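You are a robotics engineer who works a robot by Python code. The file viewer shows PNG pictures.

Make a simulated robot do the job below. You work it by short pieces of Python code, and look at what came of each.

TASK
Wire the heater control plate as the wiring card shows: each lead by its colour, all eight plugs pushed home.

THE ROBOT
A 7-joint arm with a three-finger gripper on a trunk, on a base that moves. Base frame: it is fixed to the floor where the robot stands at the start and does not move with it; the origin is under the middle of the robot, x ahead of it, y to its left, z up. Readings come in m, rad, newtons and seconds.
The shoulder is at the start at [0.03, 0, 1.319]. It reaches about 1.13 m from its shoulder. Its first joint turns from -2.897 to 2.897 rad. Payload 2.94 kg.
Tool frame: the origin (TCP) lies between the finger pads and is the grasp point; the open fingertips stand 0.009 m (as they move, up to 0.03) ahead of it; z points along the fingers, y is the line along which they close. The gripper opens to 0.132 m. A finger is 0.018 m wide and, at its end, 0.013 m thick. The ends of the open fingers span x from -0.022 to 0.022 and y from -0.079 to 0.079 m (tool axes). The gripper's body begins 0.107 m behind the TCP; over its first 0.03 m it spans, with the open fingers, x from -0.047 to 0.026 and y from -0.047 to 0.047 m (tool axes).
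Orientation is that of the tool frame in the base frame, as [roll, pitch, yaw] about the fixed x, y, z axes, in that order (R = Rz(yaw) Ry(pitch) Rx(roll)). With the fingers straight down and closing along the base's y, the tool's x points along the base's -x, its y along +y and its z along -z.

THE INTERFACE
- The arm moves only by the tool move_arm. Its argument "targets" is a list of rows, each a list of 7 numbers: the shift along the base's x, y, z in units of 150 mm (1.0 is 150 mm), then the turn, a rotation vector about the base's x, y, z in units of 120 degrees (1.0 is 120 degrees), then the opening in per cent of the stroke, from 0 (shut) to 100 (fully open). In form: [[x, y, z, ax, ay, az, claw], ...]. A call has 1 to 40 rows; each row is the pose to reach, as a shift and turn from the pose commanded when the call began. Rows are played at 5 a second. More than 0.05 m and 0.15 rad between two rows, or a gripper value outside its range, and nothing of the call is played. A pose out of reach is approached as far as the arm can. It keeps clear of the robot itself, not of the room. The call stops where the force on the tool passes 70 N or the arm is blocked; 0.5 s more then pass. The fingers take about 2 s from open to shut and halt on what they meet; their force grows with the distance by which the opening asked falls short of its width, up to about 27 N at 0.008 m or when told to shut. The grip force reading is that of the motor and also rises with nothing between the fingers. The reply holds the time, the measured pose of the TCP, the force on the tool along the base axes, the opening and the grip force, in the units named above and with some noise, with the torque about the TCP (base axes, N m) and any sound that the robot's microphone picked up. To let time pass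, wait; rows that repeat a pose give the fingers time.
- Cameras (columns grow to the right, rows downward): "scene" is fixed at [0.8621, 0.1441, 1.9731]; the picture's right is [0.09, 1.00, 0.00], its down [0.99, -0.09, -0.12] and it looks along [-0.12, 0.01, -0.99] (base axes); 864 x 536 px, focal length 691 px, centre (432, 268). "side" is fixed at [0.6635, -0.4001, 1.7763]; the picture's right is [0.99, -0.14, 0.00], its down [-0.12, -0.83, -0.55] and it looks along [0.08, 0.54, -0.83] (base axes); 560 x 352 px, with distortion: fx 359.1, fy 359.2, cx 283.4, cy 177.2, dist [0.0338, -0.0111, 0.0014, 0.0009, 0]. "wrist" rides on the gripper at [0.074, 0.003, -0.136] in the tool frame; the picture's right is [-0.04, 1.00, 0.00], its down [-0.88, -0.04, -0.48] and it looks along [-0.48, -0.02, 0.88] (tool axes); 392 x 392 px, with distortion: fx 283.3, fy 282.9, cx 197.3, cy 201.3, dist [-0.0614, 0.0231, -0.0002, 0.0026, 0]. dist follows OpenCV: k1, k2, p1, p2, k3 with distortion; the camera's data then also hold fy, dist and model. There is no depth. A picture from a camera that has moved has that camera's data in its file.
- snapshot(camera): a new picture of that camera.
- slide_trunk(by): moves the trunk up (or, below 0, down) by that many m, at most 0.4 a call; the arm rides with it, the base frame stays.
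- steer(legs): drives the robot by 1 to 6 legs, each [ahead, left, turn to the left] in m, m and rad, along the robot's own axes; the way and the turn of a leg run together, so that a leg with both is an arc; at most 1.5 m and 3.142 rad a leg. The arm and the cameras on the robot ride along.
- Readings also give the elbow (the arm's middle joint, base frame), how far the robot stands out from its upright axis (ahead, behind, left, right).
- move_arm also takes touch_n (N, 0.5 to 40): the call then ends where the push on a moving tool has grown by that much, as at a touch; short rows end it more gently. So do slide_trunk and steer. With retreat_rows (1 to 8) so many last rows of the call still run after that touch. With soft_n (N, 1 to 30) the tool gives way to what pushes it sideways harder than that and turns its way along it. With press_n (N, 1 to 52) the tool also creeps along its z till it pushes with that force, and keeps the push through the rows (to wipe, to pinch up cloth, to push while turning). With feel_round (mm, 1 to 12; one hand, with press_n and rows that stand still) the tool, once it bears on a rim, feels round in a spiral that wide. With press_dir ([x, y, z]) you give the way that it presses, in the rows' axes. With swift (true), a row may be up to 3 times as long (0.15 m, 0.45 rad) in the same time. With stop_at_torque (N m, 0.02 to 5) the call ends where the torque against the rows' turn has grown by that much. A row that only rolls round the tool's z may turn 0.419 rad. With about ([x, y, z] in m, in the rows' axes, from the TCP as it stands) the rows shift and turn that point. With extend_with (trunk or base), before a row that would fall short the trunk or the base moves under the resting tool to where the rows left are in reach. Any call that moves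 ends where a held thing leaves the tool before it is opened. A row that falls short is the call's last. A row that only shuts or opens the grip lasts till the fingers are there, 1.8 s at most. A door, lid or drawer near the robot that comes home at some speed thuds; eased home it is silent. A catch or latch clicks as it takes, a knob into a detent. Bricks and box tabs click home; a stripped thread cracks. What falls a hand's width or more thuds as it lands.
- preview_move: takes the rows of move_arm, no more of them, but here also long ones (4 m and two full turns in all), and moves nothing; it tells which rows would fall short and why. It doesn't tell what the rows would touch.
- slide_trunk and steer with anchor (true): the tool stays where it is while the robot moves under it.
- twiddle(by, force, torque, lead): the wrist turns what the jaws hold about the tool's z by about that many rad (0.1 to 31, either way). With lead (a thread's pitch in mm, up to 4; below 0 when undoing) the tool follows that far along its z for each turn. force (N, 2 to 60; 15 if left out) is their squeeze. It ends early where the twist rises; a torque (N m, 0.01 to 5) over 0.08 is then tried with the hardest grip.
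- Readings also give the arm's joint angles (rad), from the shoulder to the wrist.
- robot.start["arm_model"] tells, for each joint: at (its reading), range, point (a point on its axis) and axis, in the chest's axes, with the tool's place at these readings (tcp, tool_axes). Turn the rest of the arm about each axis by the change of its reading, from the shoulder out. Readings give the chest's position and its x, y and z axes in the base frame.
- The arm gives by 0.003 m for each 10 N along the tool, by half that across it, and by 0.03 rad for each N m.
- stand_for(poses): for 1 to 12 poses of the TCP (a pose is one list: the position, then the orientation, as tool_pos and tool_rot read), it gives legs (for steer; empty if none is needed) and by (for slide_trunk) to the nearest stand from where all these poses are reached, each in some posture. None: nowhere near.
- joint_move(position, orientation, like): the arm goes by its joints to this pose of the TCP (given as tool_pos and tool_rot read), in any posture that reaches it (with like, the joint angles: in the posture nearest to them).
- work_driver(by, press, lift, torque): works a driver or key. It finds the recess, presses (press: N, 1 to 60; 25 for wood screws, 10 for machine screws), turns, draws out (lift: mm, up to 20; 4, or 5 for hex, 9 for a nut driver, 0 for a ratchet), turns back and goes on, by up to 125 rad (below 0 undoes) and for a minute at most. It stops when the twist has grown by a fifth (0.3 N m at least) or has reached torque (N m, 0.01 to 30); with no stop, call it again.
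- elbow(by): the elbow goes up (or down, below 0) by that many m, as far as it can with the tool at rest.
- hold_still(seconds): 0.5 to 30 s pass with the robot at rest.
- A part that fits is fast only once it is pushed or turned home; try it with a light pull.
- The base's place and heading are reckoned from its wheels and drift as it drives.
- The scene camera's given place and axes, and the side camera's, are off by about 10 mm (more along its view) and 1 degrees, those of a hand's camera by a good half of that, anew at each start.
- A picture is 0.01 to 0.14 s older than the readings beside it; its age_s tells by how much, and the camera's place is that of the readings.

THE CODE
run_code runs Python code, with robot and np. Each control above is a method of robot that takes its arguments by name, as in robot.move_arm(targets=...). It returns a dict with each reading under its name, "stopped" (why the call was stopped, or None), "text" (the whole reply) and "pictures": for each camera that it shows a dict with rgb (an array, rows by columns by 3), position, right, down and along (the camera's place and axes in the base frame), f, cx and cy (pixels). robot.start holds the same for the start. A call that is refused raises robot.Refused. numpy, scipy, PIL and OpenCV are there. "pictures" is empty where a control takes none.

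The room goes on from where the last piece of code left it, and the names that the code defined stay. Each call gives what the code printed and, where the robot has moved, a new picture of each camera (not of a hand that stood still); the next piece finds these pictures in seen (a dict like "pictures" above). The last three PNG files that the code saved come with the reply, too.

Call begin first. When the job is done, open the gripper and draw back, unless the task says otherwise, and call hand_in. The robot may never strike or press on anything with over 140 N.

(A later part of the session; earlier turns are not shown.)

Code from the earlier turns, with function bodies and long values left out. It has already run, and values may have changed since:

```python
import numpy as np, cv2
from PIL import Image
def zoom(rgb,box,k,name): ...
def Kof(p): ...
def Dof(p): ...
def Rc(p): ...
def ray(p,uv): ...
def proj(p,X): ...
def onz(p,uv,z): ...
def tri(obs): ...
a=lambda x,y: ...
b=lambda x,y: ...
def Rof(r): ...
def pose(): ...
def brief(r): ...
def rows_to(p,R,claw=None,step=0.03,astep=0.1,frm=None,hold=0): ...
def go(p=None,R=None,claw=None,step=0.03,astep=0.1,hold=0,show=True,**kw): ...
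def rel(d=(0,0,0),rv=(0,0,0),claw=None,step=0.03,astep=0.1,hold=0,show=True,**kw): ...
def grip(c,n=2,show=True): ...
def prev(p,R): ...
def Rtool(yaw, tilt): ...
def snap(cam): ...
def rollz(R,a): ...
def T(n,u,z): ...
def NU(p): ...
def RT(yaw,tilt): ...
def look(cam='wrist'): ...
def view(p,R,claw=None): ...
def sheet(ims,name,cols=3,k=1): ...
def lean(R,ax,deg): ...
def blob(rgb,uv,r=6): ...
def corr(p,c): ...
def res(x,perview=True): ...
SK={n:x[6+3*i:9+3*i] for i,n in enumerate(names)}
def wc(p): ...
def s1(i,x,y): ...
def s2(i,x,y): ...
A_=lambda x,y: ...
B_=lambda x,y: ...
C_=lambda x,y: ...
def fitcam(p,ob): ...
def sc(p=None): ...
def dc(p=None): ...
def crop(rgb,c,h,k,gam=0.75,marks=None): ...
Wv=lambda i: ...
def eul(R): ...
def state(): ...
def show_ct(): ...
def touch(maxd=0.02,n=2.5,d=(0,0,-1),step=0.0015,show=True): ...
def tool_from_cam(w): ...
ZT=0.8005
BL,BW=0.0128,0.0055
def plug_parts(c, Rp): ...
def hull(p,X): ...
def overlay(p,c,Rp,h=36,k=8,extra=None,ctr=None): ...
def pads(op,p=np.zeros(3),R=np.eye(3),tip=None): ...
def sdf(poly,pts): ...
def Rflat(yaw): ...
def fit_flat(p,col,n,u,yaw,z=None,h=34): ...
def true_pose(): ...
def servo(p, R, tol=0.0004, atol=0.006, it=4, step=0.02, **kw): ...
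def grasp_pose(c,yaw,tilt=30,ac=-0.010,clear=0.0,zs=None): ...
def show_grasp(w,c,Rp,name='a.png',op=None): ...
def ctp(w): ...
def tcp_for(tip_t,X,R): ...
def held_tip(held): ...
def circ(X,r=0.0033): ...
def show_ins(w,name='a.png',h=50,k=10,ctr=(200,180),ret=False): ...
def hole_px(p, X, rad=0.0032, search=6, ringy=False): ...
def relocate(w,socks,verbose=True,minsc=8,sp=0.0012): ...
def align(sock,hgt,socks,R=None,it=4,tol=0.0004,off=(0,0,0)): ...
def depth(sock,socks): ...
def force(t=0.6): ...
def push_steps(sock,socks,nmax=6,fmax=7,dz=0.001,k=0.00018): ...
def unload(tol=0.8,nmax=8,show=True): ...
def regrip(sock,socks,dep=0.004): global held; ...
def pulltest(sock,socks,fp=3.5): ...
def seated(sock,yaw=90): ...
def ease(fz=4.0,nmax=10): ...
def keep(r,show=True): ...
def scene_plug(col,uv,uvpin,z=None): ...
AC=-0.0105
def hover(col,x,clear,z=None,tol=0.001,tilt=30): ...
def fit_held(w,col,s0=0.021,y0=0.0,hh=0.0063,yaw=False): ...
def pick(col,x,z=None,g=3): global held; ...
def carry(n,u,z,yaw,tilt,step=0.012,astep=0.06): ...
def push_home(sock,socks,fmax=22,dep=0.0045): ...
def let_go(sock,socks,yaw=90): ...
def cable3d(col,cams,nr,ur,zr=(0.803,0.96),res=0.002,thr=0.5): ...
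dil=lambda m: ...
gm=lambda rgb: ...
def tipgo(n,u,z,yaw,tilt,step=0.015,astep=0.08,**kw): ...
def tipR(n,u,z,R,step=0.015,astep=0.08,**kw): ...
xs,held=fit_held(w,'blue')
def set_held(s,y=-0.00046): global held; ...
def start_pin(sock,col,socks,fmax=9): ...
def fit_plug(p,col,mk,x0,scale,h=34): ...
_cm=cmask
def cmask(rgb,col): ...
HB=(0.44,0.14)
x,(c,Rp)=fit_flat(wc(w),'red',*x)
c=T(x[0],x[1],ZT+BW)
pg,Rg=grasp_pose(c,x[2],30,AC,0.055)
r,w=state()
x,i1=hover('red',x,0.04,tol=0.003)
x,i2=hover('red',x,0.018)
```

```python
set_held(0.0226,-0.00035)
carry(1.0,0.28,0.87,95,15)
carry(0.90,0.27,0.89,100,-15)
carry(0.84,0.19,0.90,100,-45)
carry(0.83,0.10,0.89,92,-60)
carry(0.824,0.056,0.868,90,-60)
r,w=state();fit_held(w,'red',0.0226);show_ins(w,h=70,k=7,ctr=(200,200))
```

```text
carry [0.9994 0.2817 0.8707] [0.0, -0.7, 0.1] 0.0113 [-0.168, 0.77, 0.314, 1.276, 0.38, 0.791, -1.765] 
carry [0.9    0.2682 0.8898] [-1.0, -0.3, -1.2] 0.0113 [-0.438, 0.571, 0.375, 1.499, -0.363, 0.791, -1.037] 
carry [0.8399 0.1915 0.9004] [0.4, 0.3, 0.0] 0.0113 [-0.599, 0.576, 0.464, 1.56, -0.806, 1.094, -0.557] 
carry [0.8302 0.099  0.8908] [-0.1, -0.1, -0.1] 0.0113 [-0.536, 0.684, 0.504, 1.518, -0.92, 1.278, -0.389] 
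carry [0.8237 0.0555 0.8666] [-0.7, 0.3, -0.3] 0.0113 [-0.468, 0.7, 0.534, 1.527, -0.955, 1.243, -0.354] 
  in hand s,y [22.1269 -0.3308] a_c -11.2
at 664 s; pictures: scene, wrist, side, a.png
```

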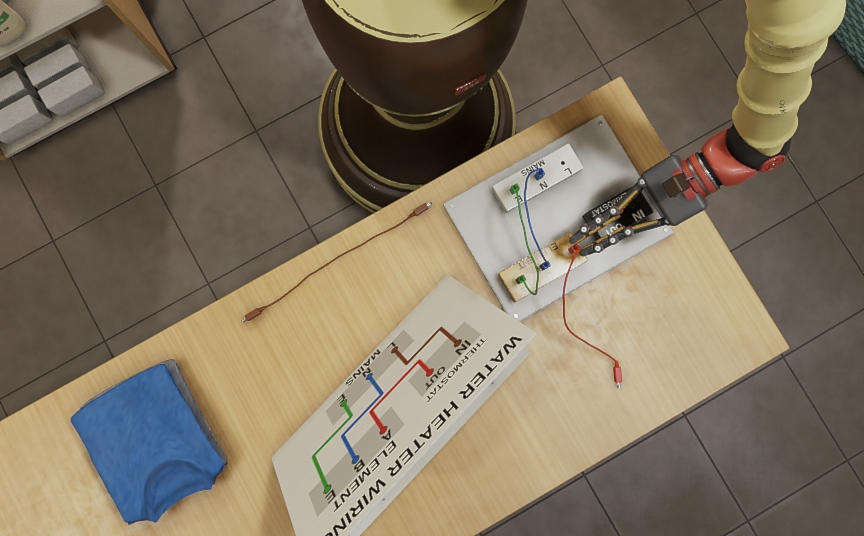

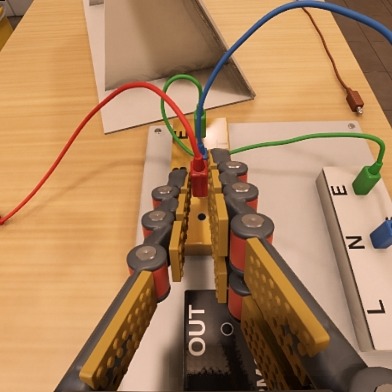

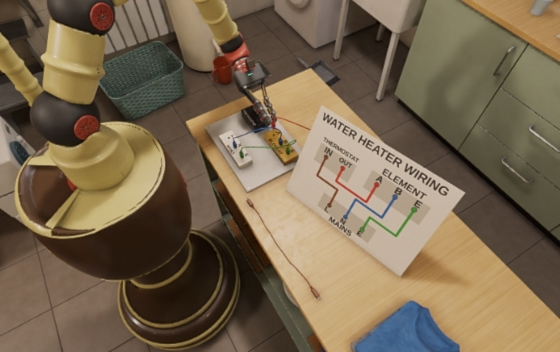

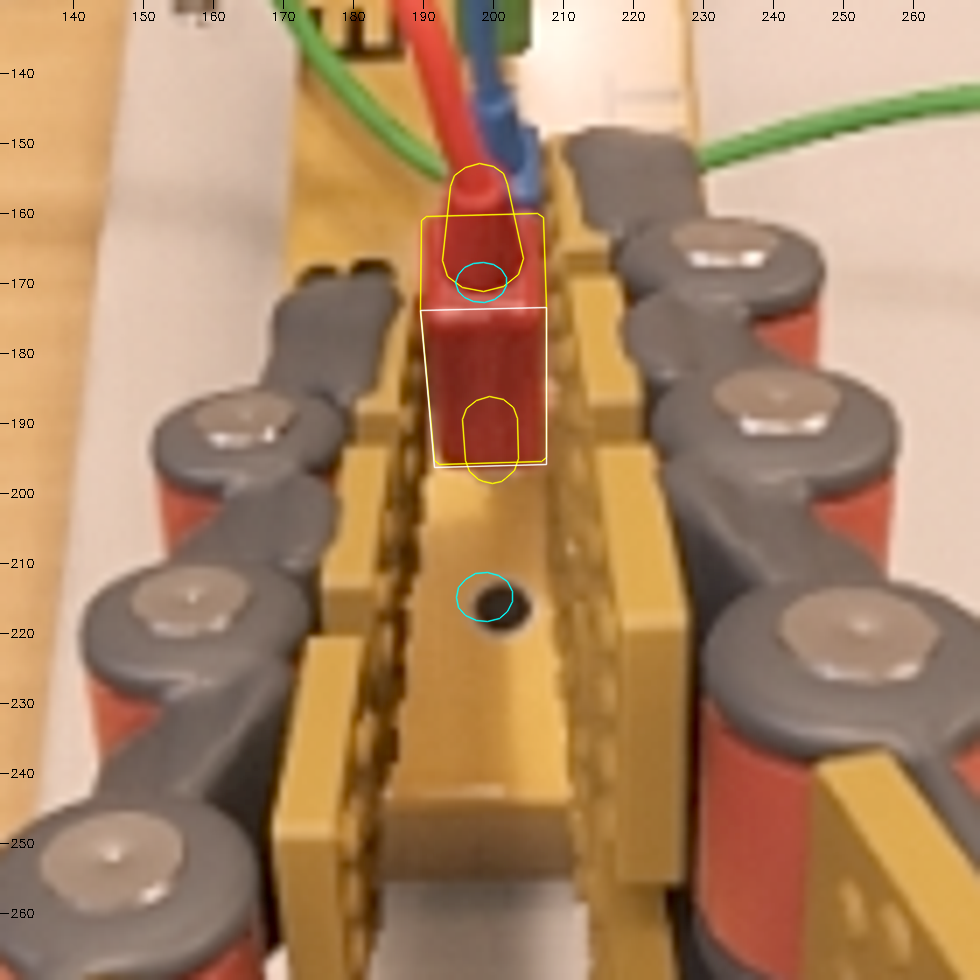

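```python
set_held(0.0223,-0.00035)
def start_pin(sock,col,socks,fmax=9):
    w=align(sock,0.016,[sock]+socks,tol=0.0008)
    w0=align(sock,0.008,[sock]+socks,tol=0.0004,it=5)
    # shift the stored sockets so that raw readings agree with this last look
    r,wr=state();wl=relocate(wr,[sock]+socks,verbose=False);tt_=held_tip(held)
    pa,Ra=tool_from_cam(wr);pb,Rb=tool_from_cam(wl);dd=(pa+Ra@tt_)-(pb+Rb@tt_);print('shift',NU(dd)*1000)
    for k in SK: SK[k]=SK[k]+dd*[1,1,0]
    touch(0.012,n=3.0,step=0.0007)
    w1=depth(sock,socks)
    w2=push_steps(sock,socks,8,fmax=fmax,dz=0.0013)
    sheet([show_ins(wl,h=40,k=8,ret=True) if False else crop(w0['rgb'],(200,180),40,8)]+[show_ins(q,h=40,k=8,ret=True) for q in(w1,w2)],'a.png',3)
start_pin('A','red',[])
```

```text
A [201.2 216.4] [2.6 1.9] 83
err [ 0.373   0.3047 14.8473]
err [0.7431 0.1629 0.1829]
   A [201.2 207.5] [0.8 0.2] 71
err [0.7306 0.1495 8.1904]
err [-0.4727  0.762   1.2034]
err [ 0.3265 -0.9653 -1.5923]
err [-0.1078  0.1576  0.7047]
shift [-0.5301  0.2712 -0.1751]
touch [0.8239 0.0854 0.877 ] [1.1, -1.2, -0.34] [-0.01, -0.03, 0.05]
tip rel socket mm [-0.5  0.7  0.3] finger clear 7.4 F [ 1.4 -1.7 -0.7] open 0.0113 19.2
[0.8239 0.0855 0.877 ] tip rel socket mm [1.2 0.1 1.2] finger clear 8.3 F [-0.9 -1.3  2.2] open 0.0113 19.5
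[0.8228 0.0861 0.8767] tip rel socket mm [ 0.6  1.1 -1.7] finger clear 5.4 F [-1.8  1.1  4.6] open 0.0113 19.6
[0.8227 0.0848 0.8748] tip rel socket mm [ 1.2  0.8 -1.2] finger clear 5.9 F [ 0.  -0.4  5.6] open 0.0113 20.0
[0.8235 0.0858 0.8742] tip rel socket mm [ 0.2  0.2 -2.7] finger clear 4.4 F [-1.3  0.9  7.5] open 0.0113 19.7
[0.823  0.0852 0.8736] tip rel socket mm [ 0.5  0.5 -3.9] finger clear 3.1 F [-0.4 -0.3  9.2] open 0.0113 19.6
at 681 s; pictures: scene, wrist, side, a.png
```

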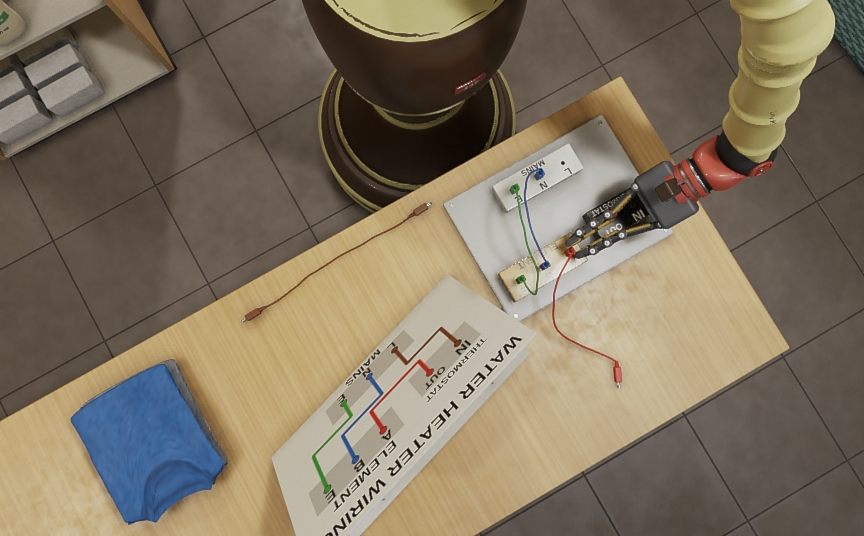

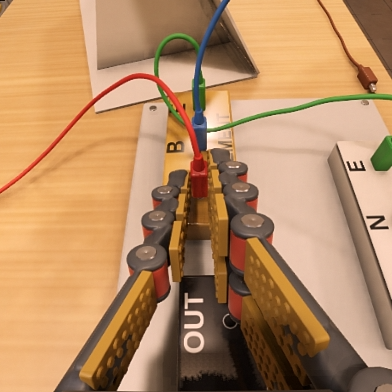

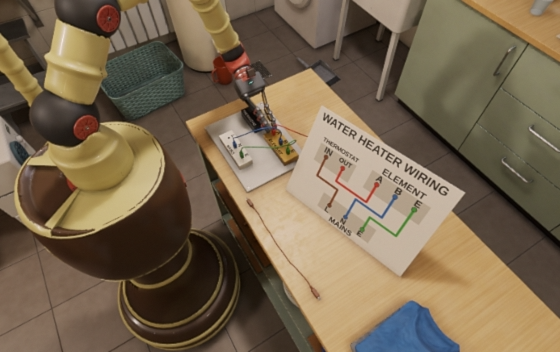

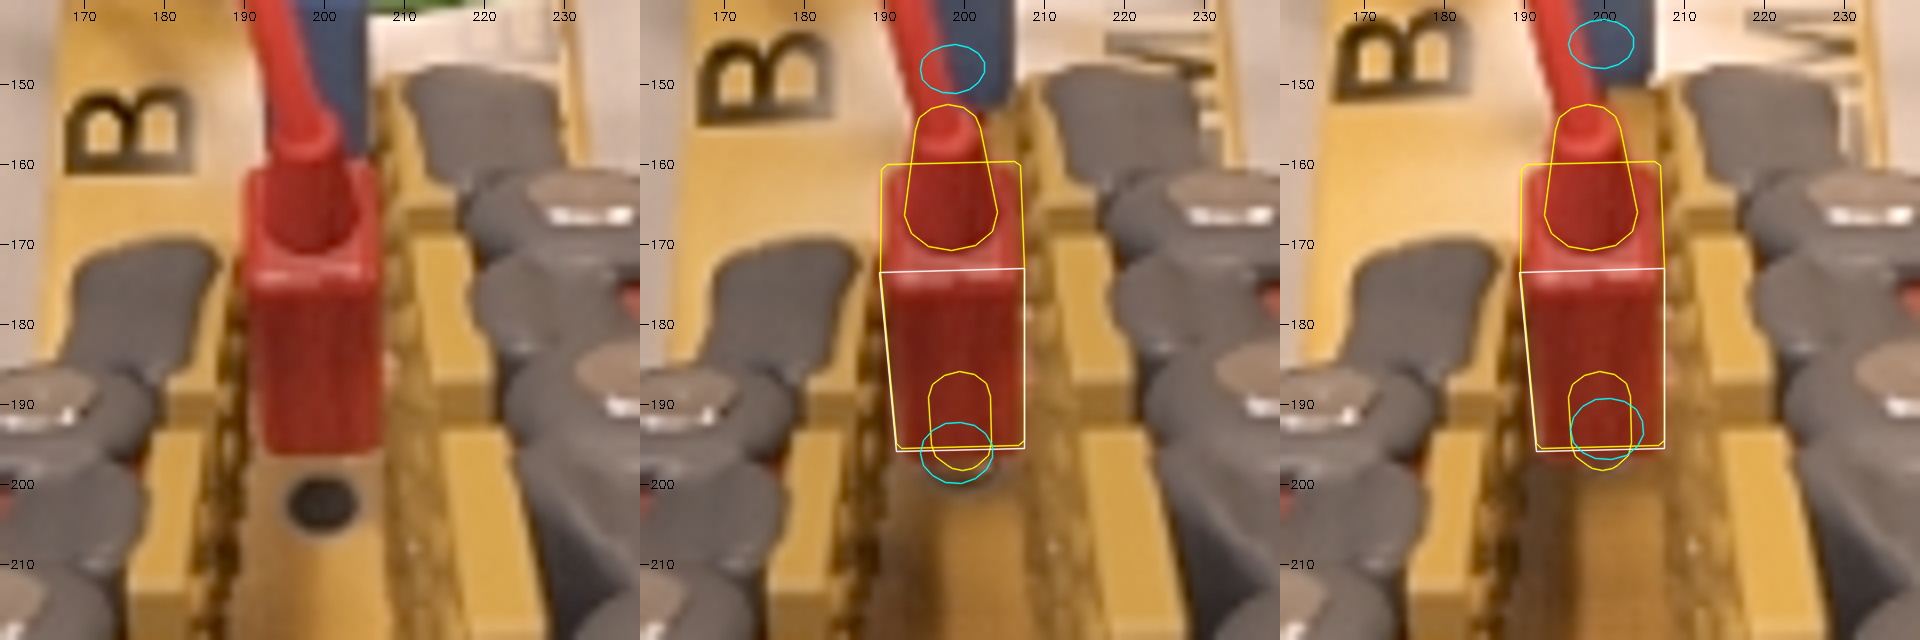

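```python
w=push_steps('A',[],1,fmax=11,dz=0.001)
push_home('A',[])
let_go('A',['OUT'])
```

```text
[0.8229 0.0855 0.8731] tip rel socket mm [-0.7  1.6 -4.2] finger clear 2.7 F [-0.1 -0.3 10.3] open 0.0113 19.9
eased [-0.91  1.04  2.04]
tip rel socket mm [-0.6  1.7 -4.5] finger clear 2.7 F [-0.2 -0.1  0.2] open 0.0182 0.0
  regrip err [-0.4 15.5 -6.5]
  regrip err [ 0.7 -1.3  0.3]
  regrip err [-0.1 -0.6 -0.1]
tip rel socket mm [-1.2  0.6 -4.1] finger clear 9.5 F [ 0.9 -0.6  0.2] open 0.0113 26.8
[0.8221 0.0715 0.8792] tip rel socket mm [-1.1  0.5 -4.1] finger clear 9.5 F [0.3 1.  5.1] open 0.0113 27.4
[0.8221 0.0716 0.8791] tip rel socket mm [-0.4  1.3 -5.4] finger clear 8.2 F [-1.2 -0.   7.9] open 0.0113 27.4
   >> heard: snap
   >> heard: snap
[0.8229 0.0707 0.8761] tip rel socket mm [-0.6  0.9 -8.3] finger clear 5.3 F [-0.9  0.7  7.6] open 0.0113 27.2
[0.8221 0.0722 0.8745] tip rel socket mm [-0.8  0.2 -9.3] finger clear 4.3 F [ 0.2 -2.4 12.1] open 0.0113 26.5
[0.8223 0.0722 0.8745] tip rel socket mm [-0.8  1.2 -9.2] finger clear 4.4 F [-1.9 -0.7 17.2] open 0.0113 26.7
[0.8225 0.0722 0.8743] tip rel socket mm [ 0.2  1.  -7.3] finger clear 6.3 F [-0.1 -0.6 19.9] open 0.0113 27.3
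[0.8224 0.0723 0.8742] tip rel socket mm [-0.2  1.2 -8.7] finger clear 4.9 F [-0.3 -1.1 25.8] open 0.0113 27.0
eased [2.43 0.93 4.95]
   OUT [222.8 292.3] [-1.2  1.5] 84
at 706 s; pictures: scene, wrist, side, b.png, a.png
```

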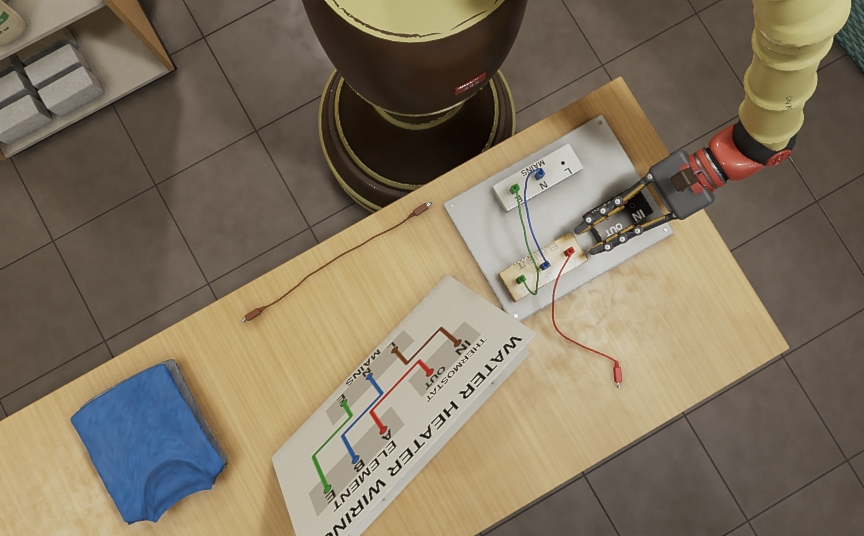

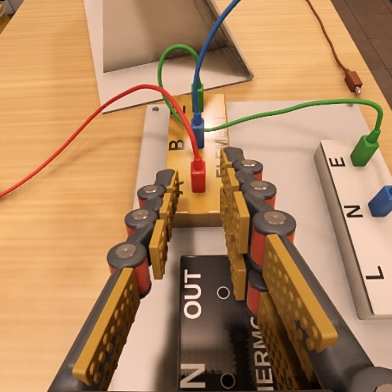

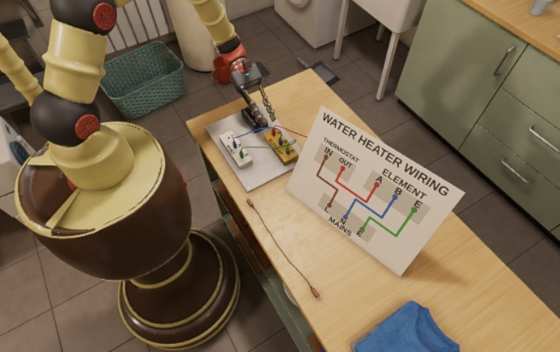

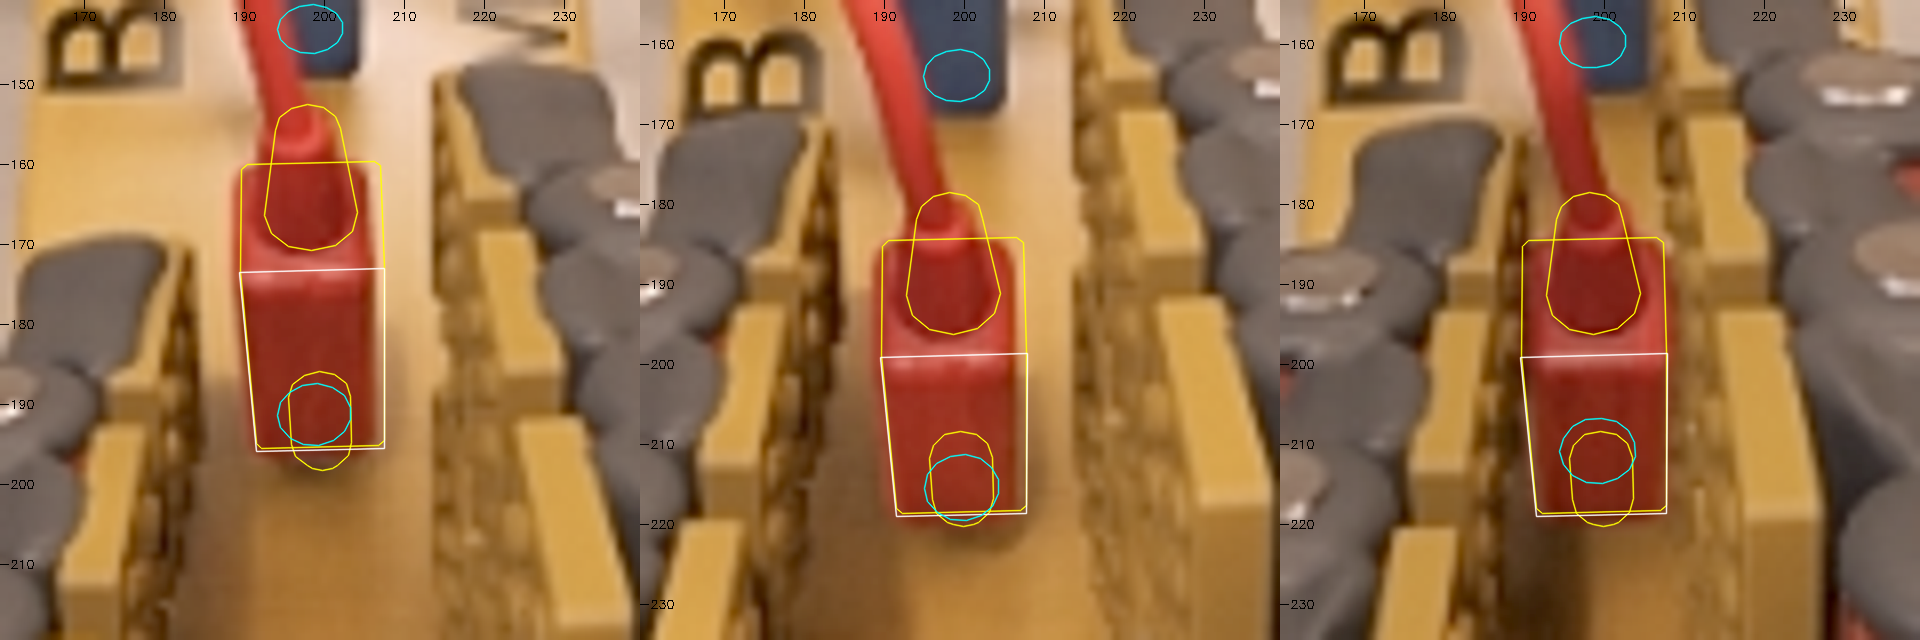

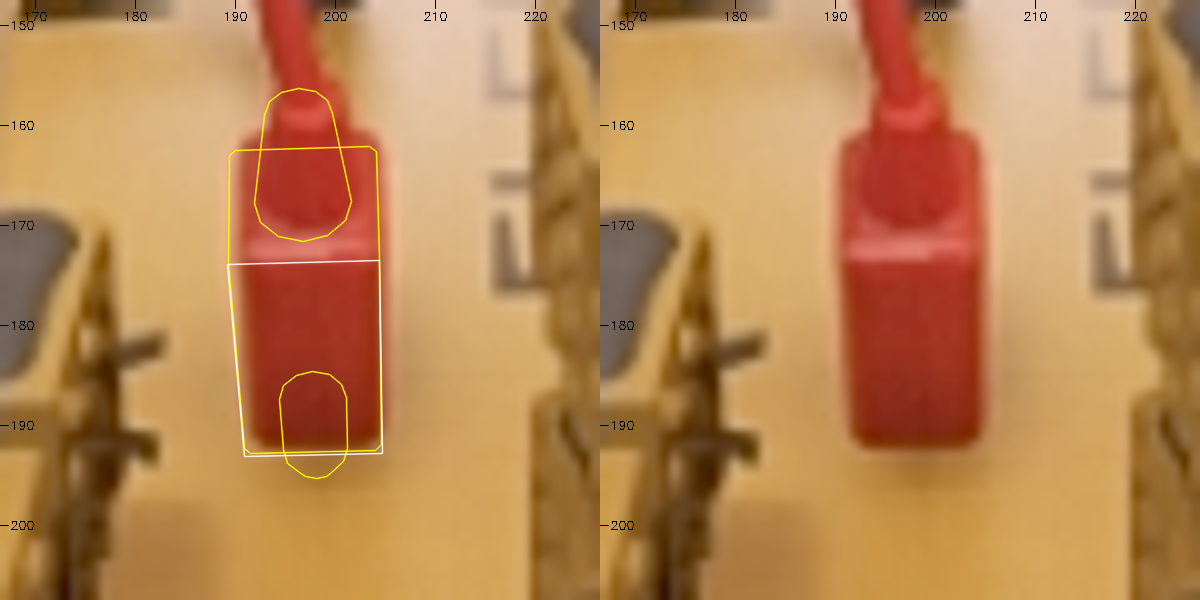

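```python
rel(T(0,0.03,0.05),show=False)
x=scene_plug('red',(618,374),(619,387))
go(T(0.92,0.16,1.0),RT(40,-5),claw=17,show=False)
c=T(x[0],x[1],ZT+BW);pg,Rg=grasp_pose(c,x[2],30,AC,0.06);print(prev(pg,Rg))
go(pg+[0,0,0.07],RT(x[2],20),show=False)
r=go(pg,Rg,step=0.02)
x,i1=hover('red',x,0.04,tol=0.003)
x,i2=hover('red',x,0.018)
sheet([i1,i2],'a.png',2)
```

```text
scene [1.0402 0.032  0.806 ] [  1.0397   0.0306 -25.6525]
every row is in reach
t 714.3 pos [0.9186, 0.4497, 0.8956] rot [-3.139, 0.527, 3.111] F [-0.1, 0.0, 0.3] T [-0.01, -0.03, 0.01] open 0.0221 g 0.0 q [-0.059, 0.354, 0.935, 1.222, -1.021, 0.295, 1.452]  
hover 0.04 fit [  1.0402   0.0309 -25.9335]
hover 0.018 fit [  1.0396   0.0301 -26.5506]
at 721 s; pictures: scene, wrist, side, a.png
```

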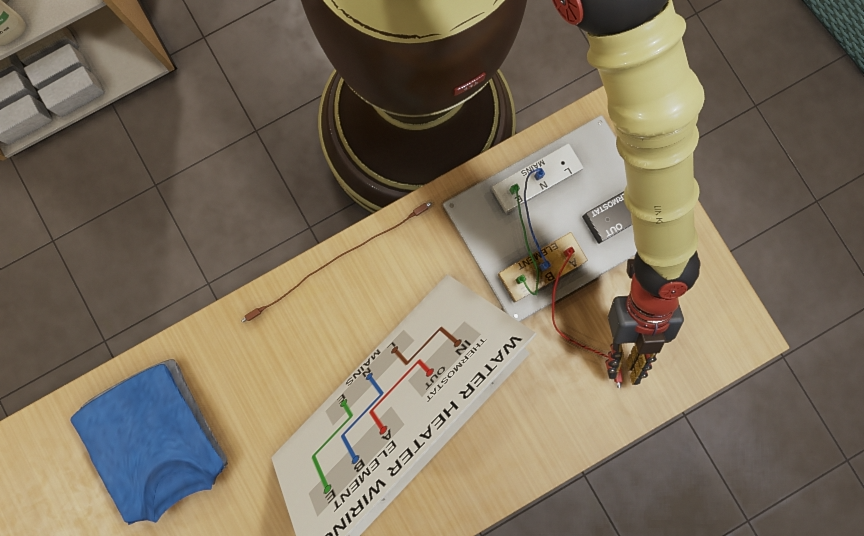

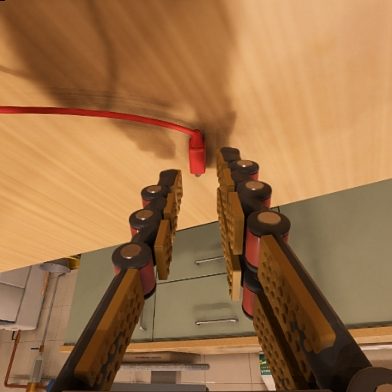

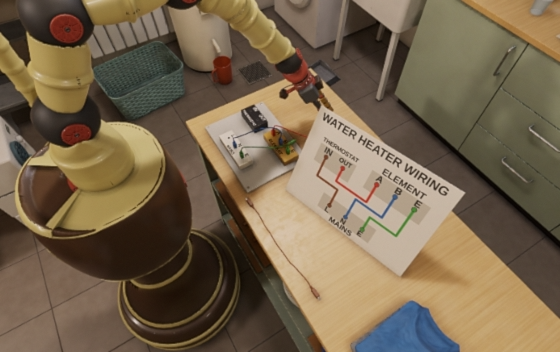

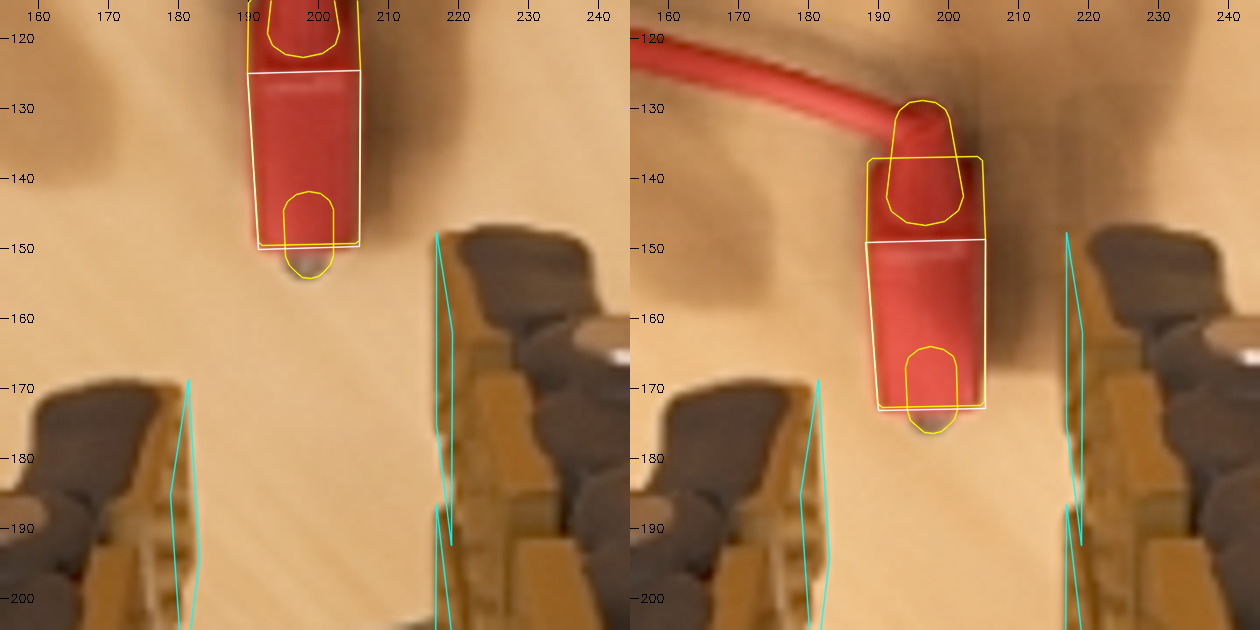

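```python
pick('red',x)
```

```text
hover 0.0035 fit [  1.04     0.0295 -26.3659]
touch [1.0226 0.0366 0.8362] [0.96, -0.67, 1.79] [-0.03, -0.02, -0.05]
  in hand s,y [20.9444  0.4601 81.8451] a_c -10.0
t 728.9 pos [0.9191, 0.4492, 0.836] rot [3.138, 0.523, 3.095] F [-0.8, -0.3, -0.6] T [-0.02, 0.01, 0.0] open 0.0112 g 19.2 q [-0.059, 0.408, 1.077, 1.061, -1.122, 0.278, 1.569]  
  in hand s,y [22.6693 -0.5414] a_c -11.8
  in hand s,y [23.3594 -0.5173] a_c -12.5
t 731.1 pos [0.92, 0.4515, 0.8511] rot [3.139, 0.524, 3.094] F [0.6, 0.0, -0.5] T [0.02, 0.0, 0.02] open 0.0107 g 19.1 q [-0.059, 0.391, 1.045, 1.101, -1.089, 0.283, 1.536]
at 731 s; pictures: scene, wrist, side, a.png
```

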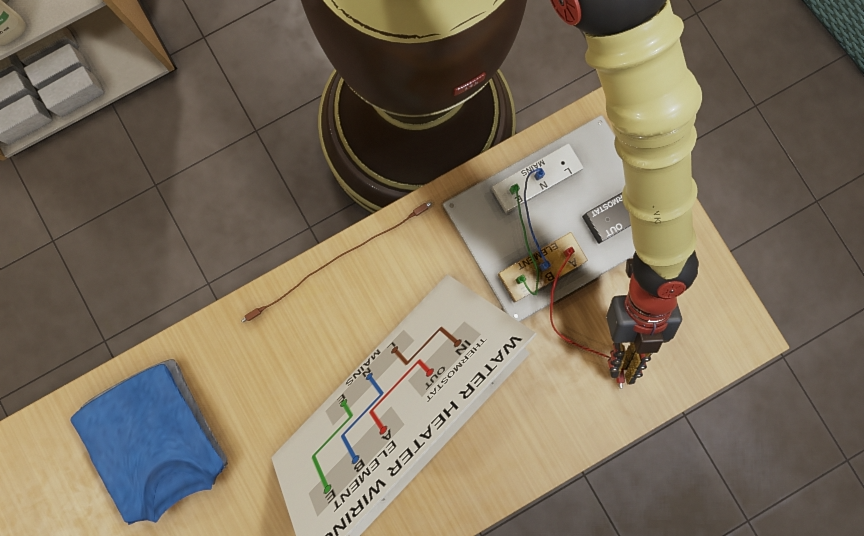

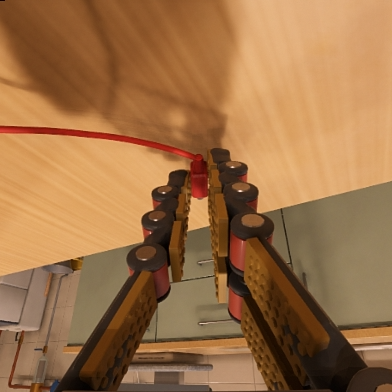

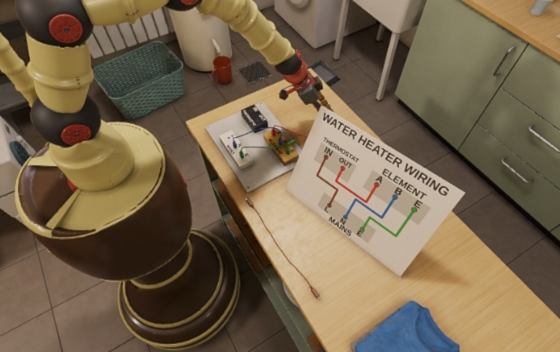

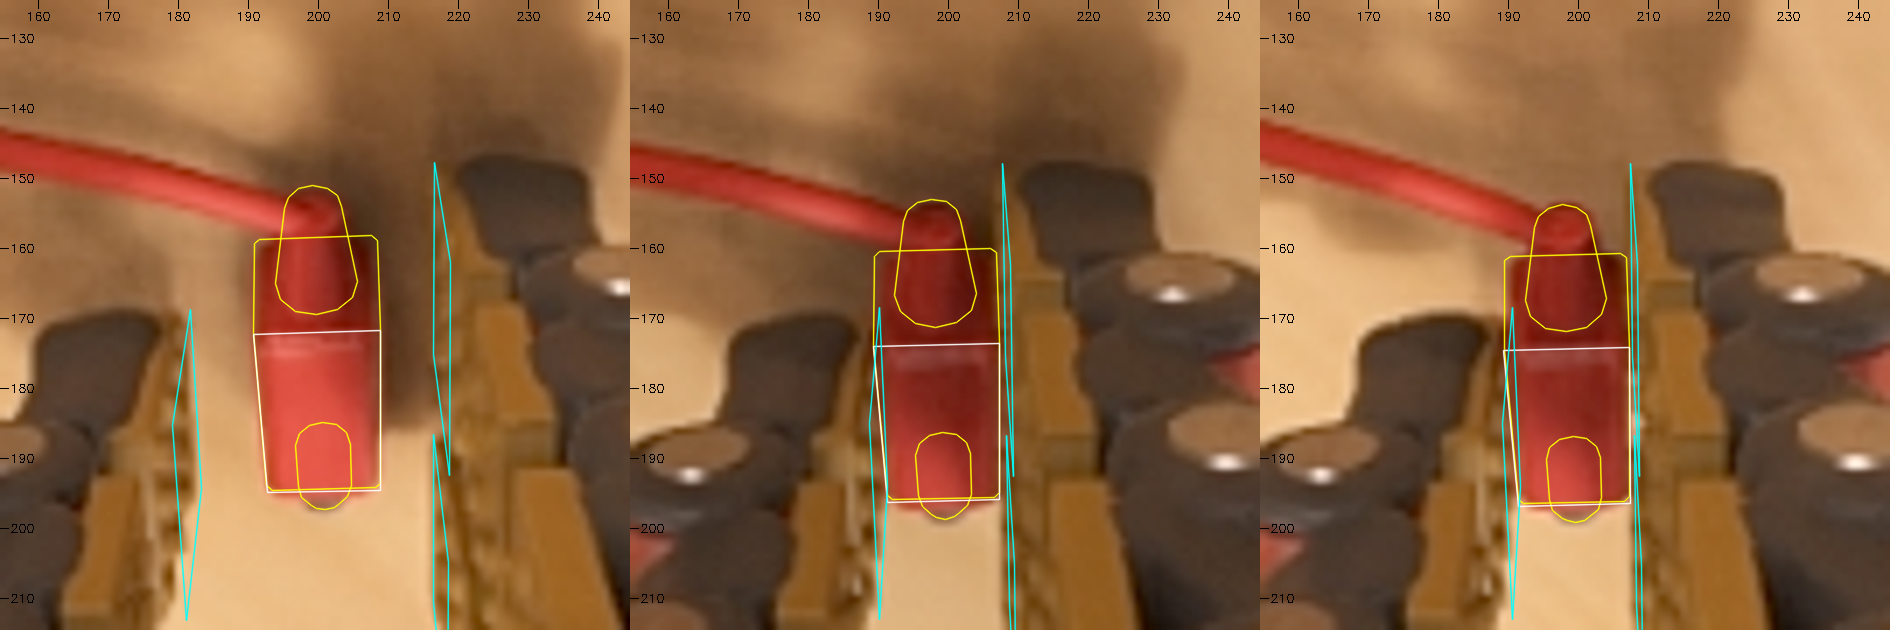

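```python
set_held(0.0233,-0.0005)
carry(0.99,0.12,0.88,15,15)
carry(0.91,0.18,0.91,60,-15)
carry(0.83,0.17,0.91,90,-45)
carry(0.809,0.14,0.874,90,-60)
r,w=state();fit_held(w,'red',0.0233);show_ins(w,h=70,k=7,ctr=(200,200))
```

```text
carry [0.99   0.1199 0.8801] [0.1, 0.2, -0.2] 0.011 [-0.052, 0.675, 0.084, 1.848, 0.22, 0.279, -0.415] 
carry [0.9095 0.18   0.9114] [-0.8, -0.9, -1.0] 0.011 [-0.267, 0.745, 0.007, 1.674, -0.234, 0.908, -0.613] 
carry [0.8302 0.171  0.9093] [-0.8, -0.7, 0.1] 0.011 [-0.552, 0.766, 0.087, 1.758, -0.724, 1.131, -0.497] 
carry [0.8084 0.1385 0.8739] [-0.2, 0.0, -0.2] 0.011 [-0.604, 0.918, 0.138, 1.689, -0.834, 1.293, -0.333] 
  in hand s,y [23.4345 -0.4778] a_c -12.5
at 743 s; pictures: scene, wrist, side, a.png
```

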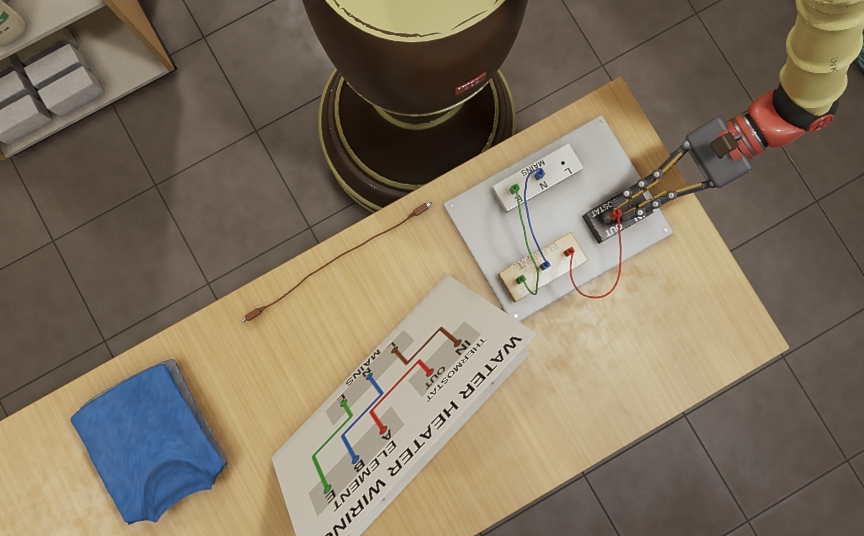

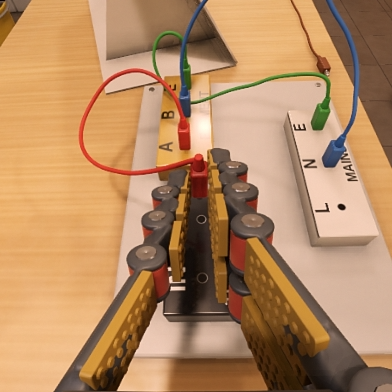

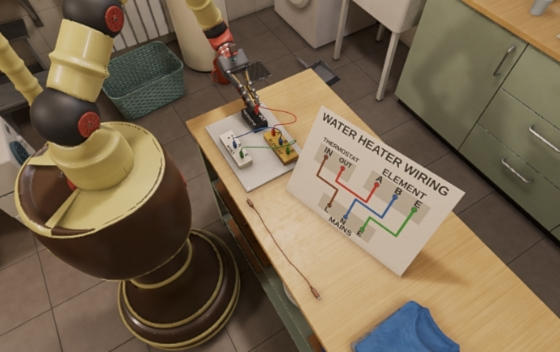

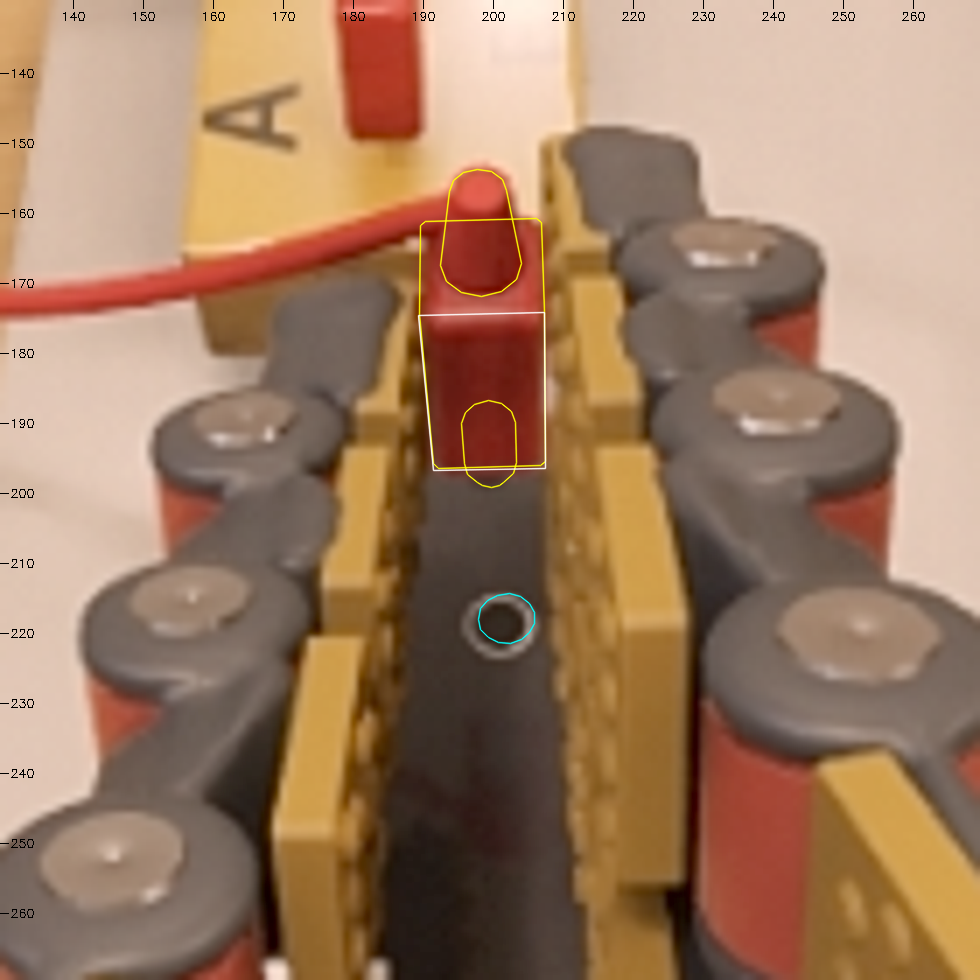

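```python
start_pin('OUT','red',['IN'])
```

```text
OUT [200.9 218.8] [-0.9  1.1] 49
   IN [201.8 277.5] [-0.6  1.1] 30
err [ 0.4901 -1.8212 14.2307]
err [-0.6652  0.0086 -0.014 ]
   OUT [199.5 208.3] [-0.7  0.6] 38
   IN [200.6 269.2] [-0.1  0.7] 33
err [-0.229   0.0381  8.2853]
err [-0.1841  0.2383  0.1658]
shift [1.0846 0.2767 0.0584]
touch [0.8085 0.1696 0.8825] [-0.87, -0.53, -1.28] [0.0, 0.03, -0.06]
tip rel socket mm [ 0.2  0.1 -1.1] finger clear 7.1 F [-1.4 -0.4 -1.2] open 0.011 19.4
[0.8085 0.1696 0.8825] tip rel socket mm [ 0.2 -0.5 -2.5] finger clear 5.6 F [1.  0.3 1.7] open 0.011 19.2
[0.8083 0.1695 0.8819] tip rel socket mm [ 0.2 -0.  -2.7] finger clear 5.4 F [ 2.2 -0.6  4.4] open 0.011 19.3
[0.8083 0.171  0.88  ] tip rel socket mm [ 0.3 -0.  -3.7] finger clear 4.4 F [0.1 0.7 6.2] open 0.011 19.6
[0.8085 0.1711 0.8795] tip rel socket mm [ 0.3 -0.3 -5.1] finger clear 3.0 F [-1.   0.4  8.4] open 0.011 19.4
[0.8081 0.1693 0.8785] tip rel socket mm [ 0.4 -0.3 -5.9] finger clear 2.2 F [-0.5  0.3  9.1] open 0.0109 19.1
at 759 s; pictures: scene, wrist, side, a.png
```

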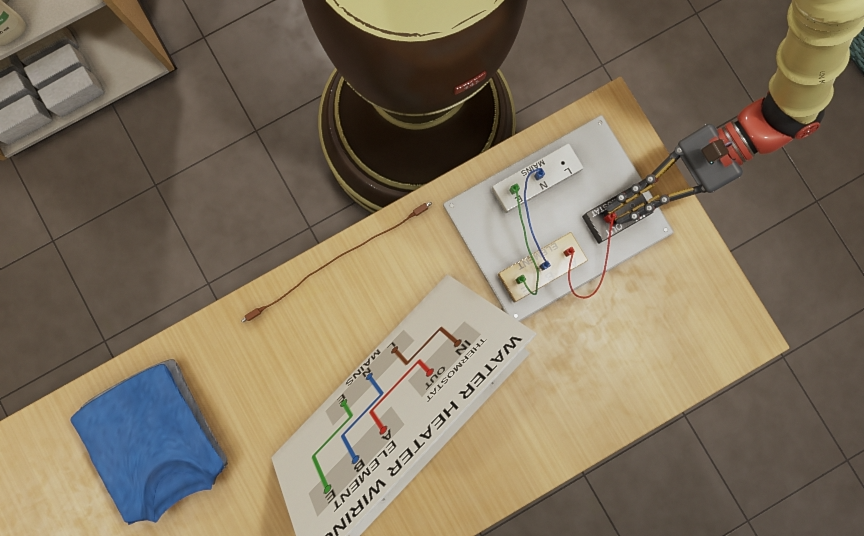

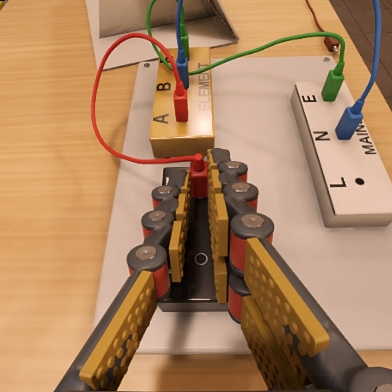

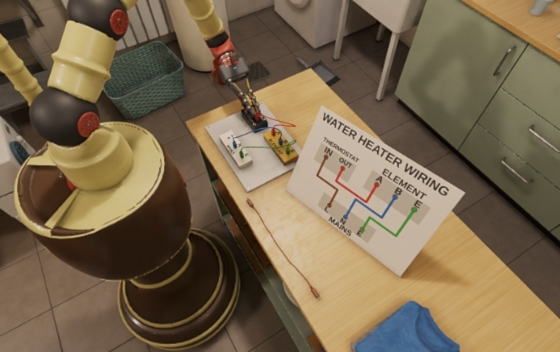

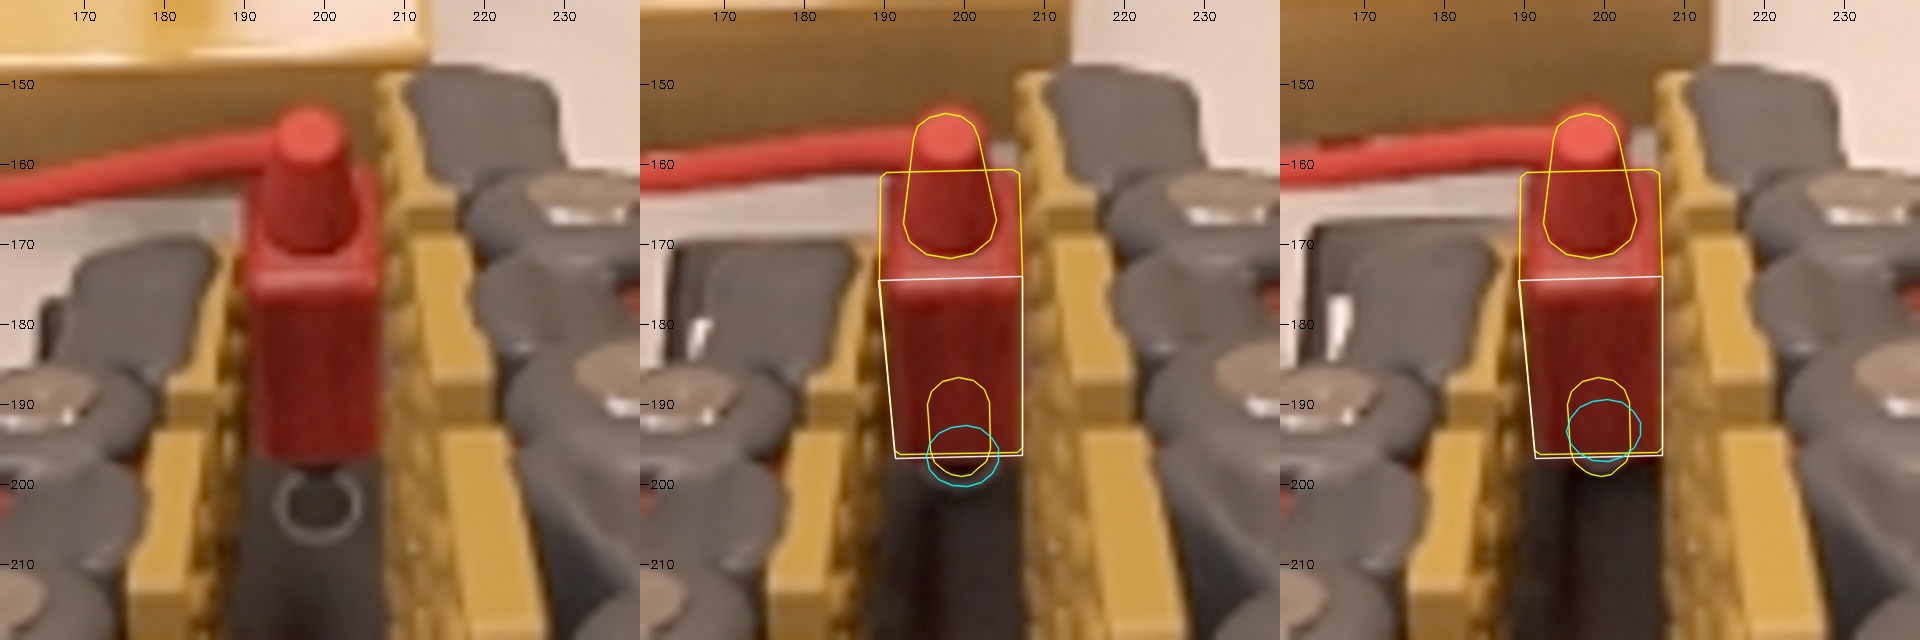

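```python
push_home('OUT',['IN'],dep=0.006)
let_go('OUT',['IN'])
```

```text
eased [ 1.52 -1.02  2.45]
tip rel socket mm [ 0.3  0.4 -5. ] finger clear 3.3 F [ 0.5 -0.1  0.2] open 0.0178 0.0
  regrip err [ 0.3 14.2 -4.4]
  regrip err [-0.1 -0.3 -1.2]
  regrip err [ 0.5 -0.7 -1.3]
tip rel socket mm [-1.   0.2 -3.6] finger clear 8.8 F [-0.1 -0.5  0. ] open 0.0112 27.0
[0.8073 0.156  0.8834] tip rel socket mm [-0.8  0.4 -3. ] finger clear 9.4 F [-1.1 -0.6  8.3] open 0.0112 27.0
[0.8084 0.1563 0.8827] tip rel socket mm [-0.6  0.  -5.4] finger clear 7.0 F [-1.1 -1.2  7.8] open 0.0112 26.9
   >> heard: snap
   >> heard: snap
[0.8072 0.1566 0.88  ] tip rel socket mm [-0.7  0.1 -6.7] finger clear 5.7 F [-1.2 -0.7  7.6] open 0.0112 27.4
[0.8078 0.1567 0.8794] tip rel socket mm [-0.6  0.2 -7.2] finger clear 5.2 F [-1.  -0.  11.1] open 0.0112 26.8
[0.8078 0.1567 0.8794] tip rel socket mm [-0.6 -0.1 -8.2] finger clear 4.2 F [ 1.1 -0.7 15.1] open 0.0112 26.3
[0.8077 0.1568 0.8793] tip rel socket mm [-0.4 -0.  -8.1] finger clear 4.2 F [ 1.4 -1.9 21.1] open 0.0112 27.0
[0.8081 0.1569 0.879 ] tip rel socket mm [-0.3 -0.1 -7.2] finger clear 5.2 F [-0.9 -2.4 26.8] open 0.0112 26.8
eased [-0.07  1.34  2.04]
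   IN [199.2 241.7] [-0.3 -0.2] 78
at 782 s; pictures: scene, wrist, side, b.png, a.png
```

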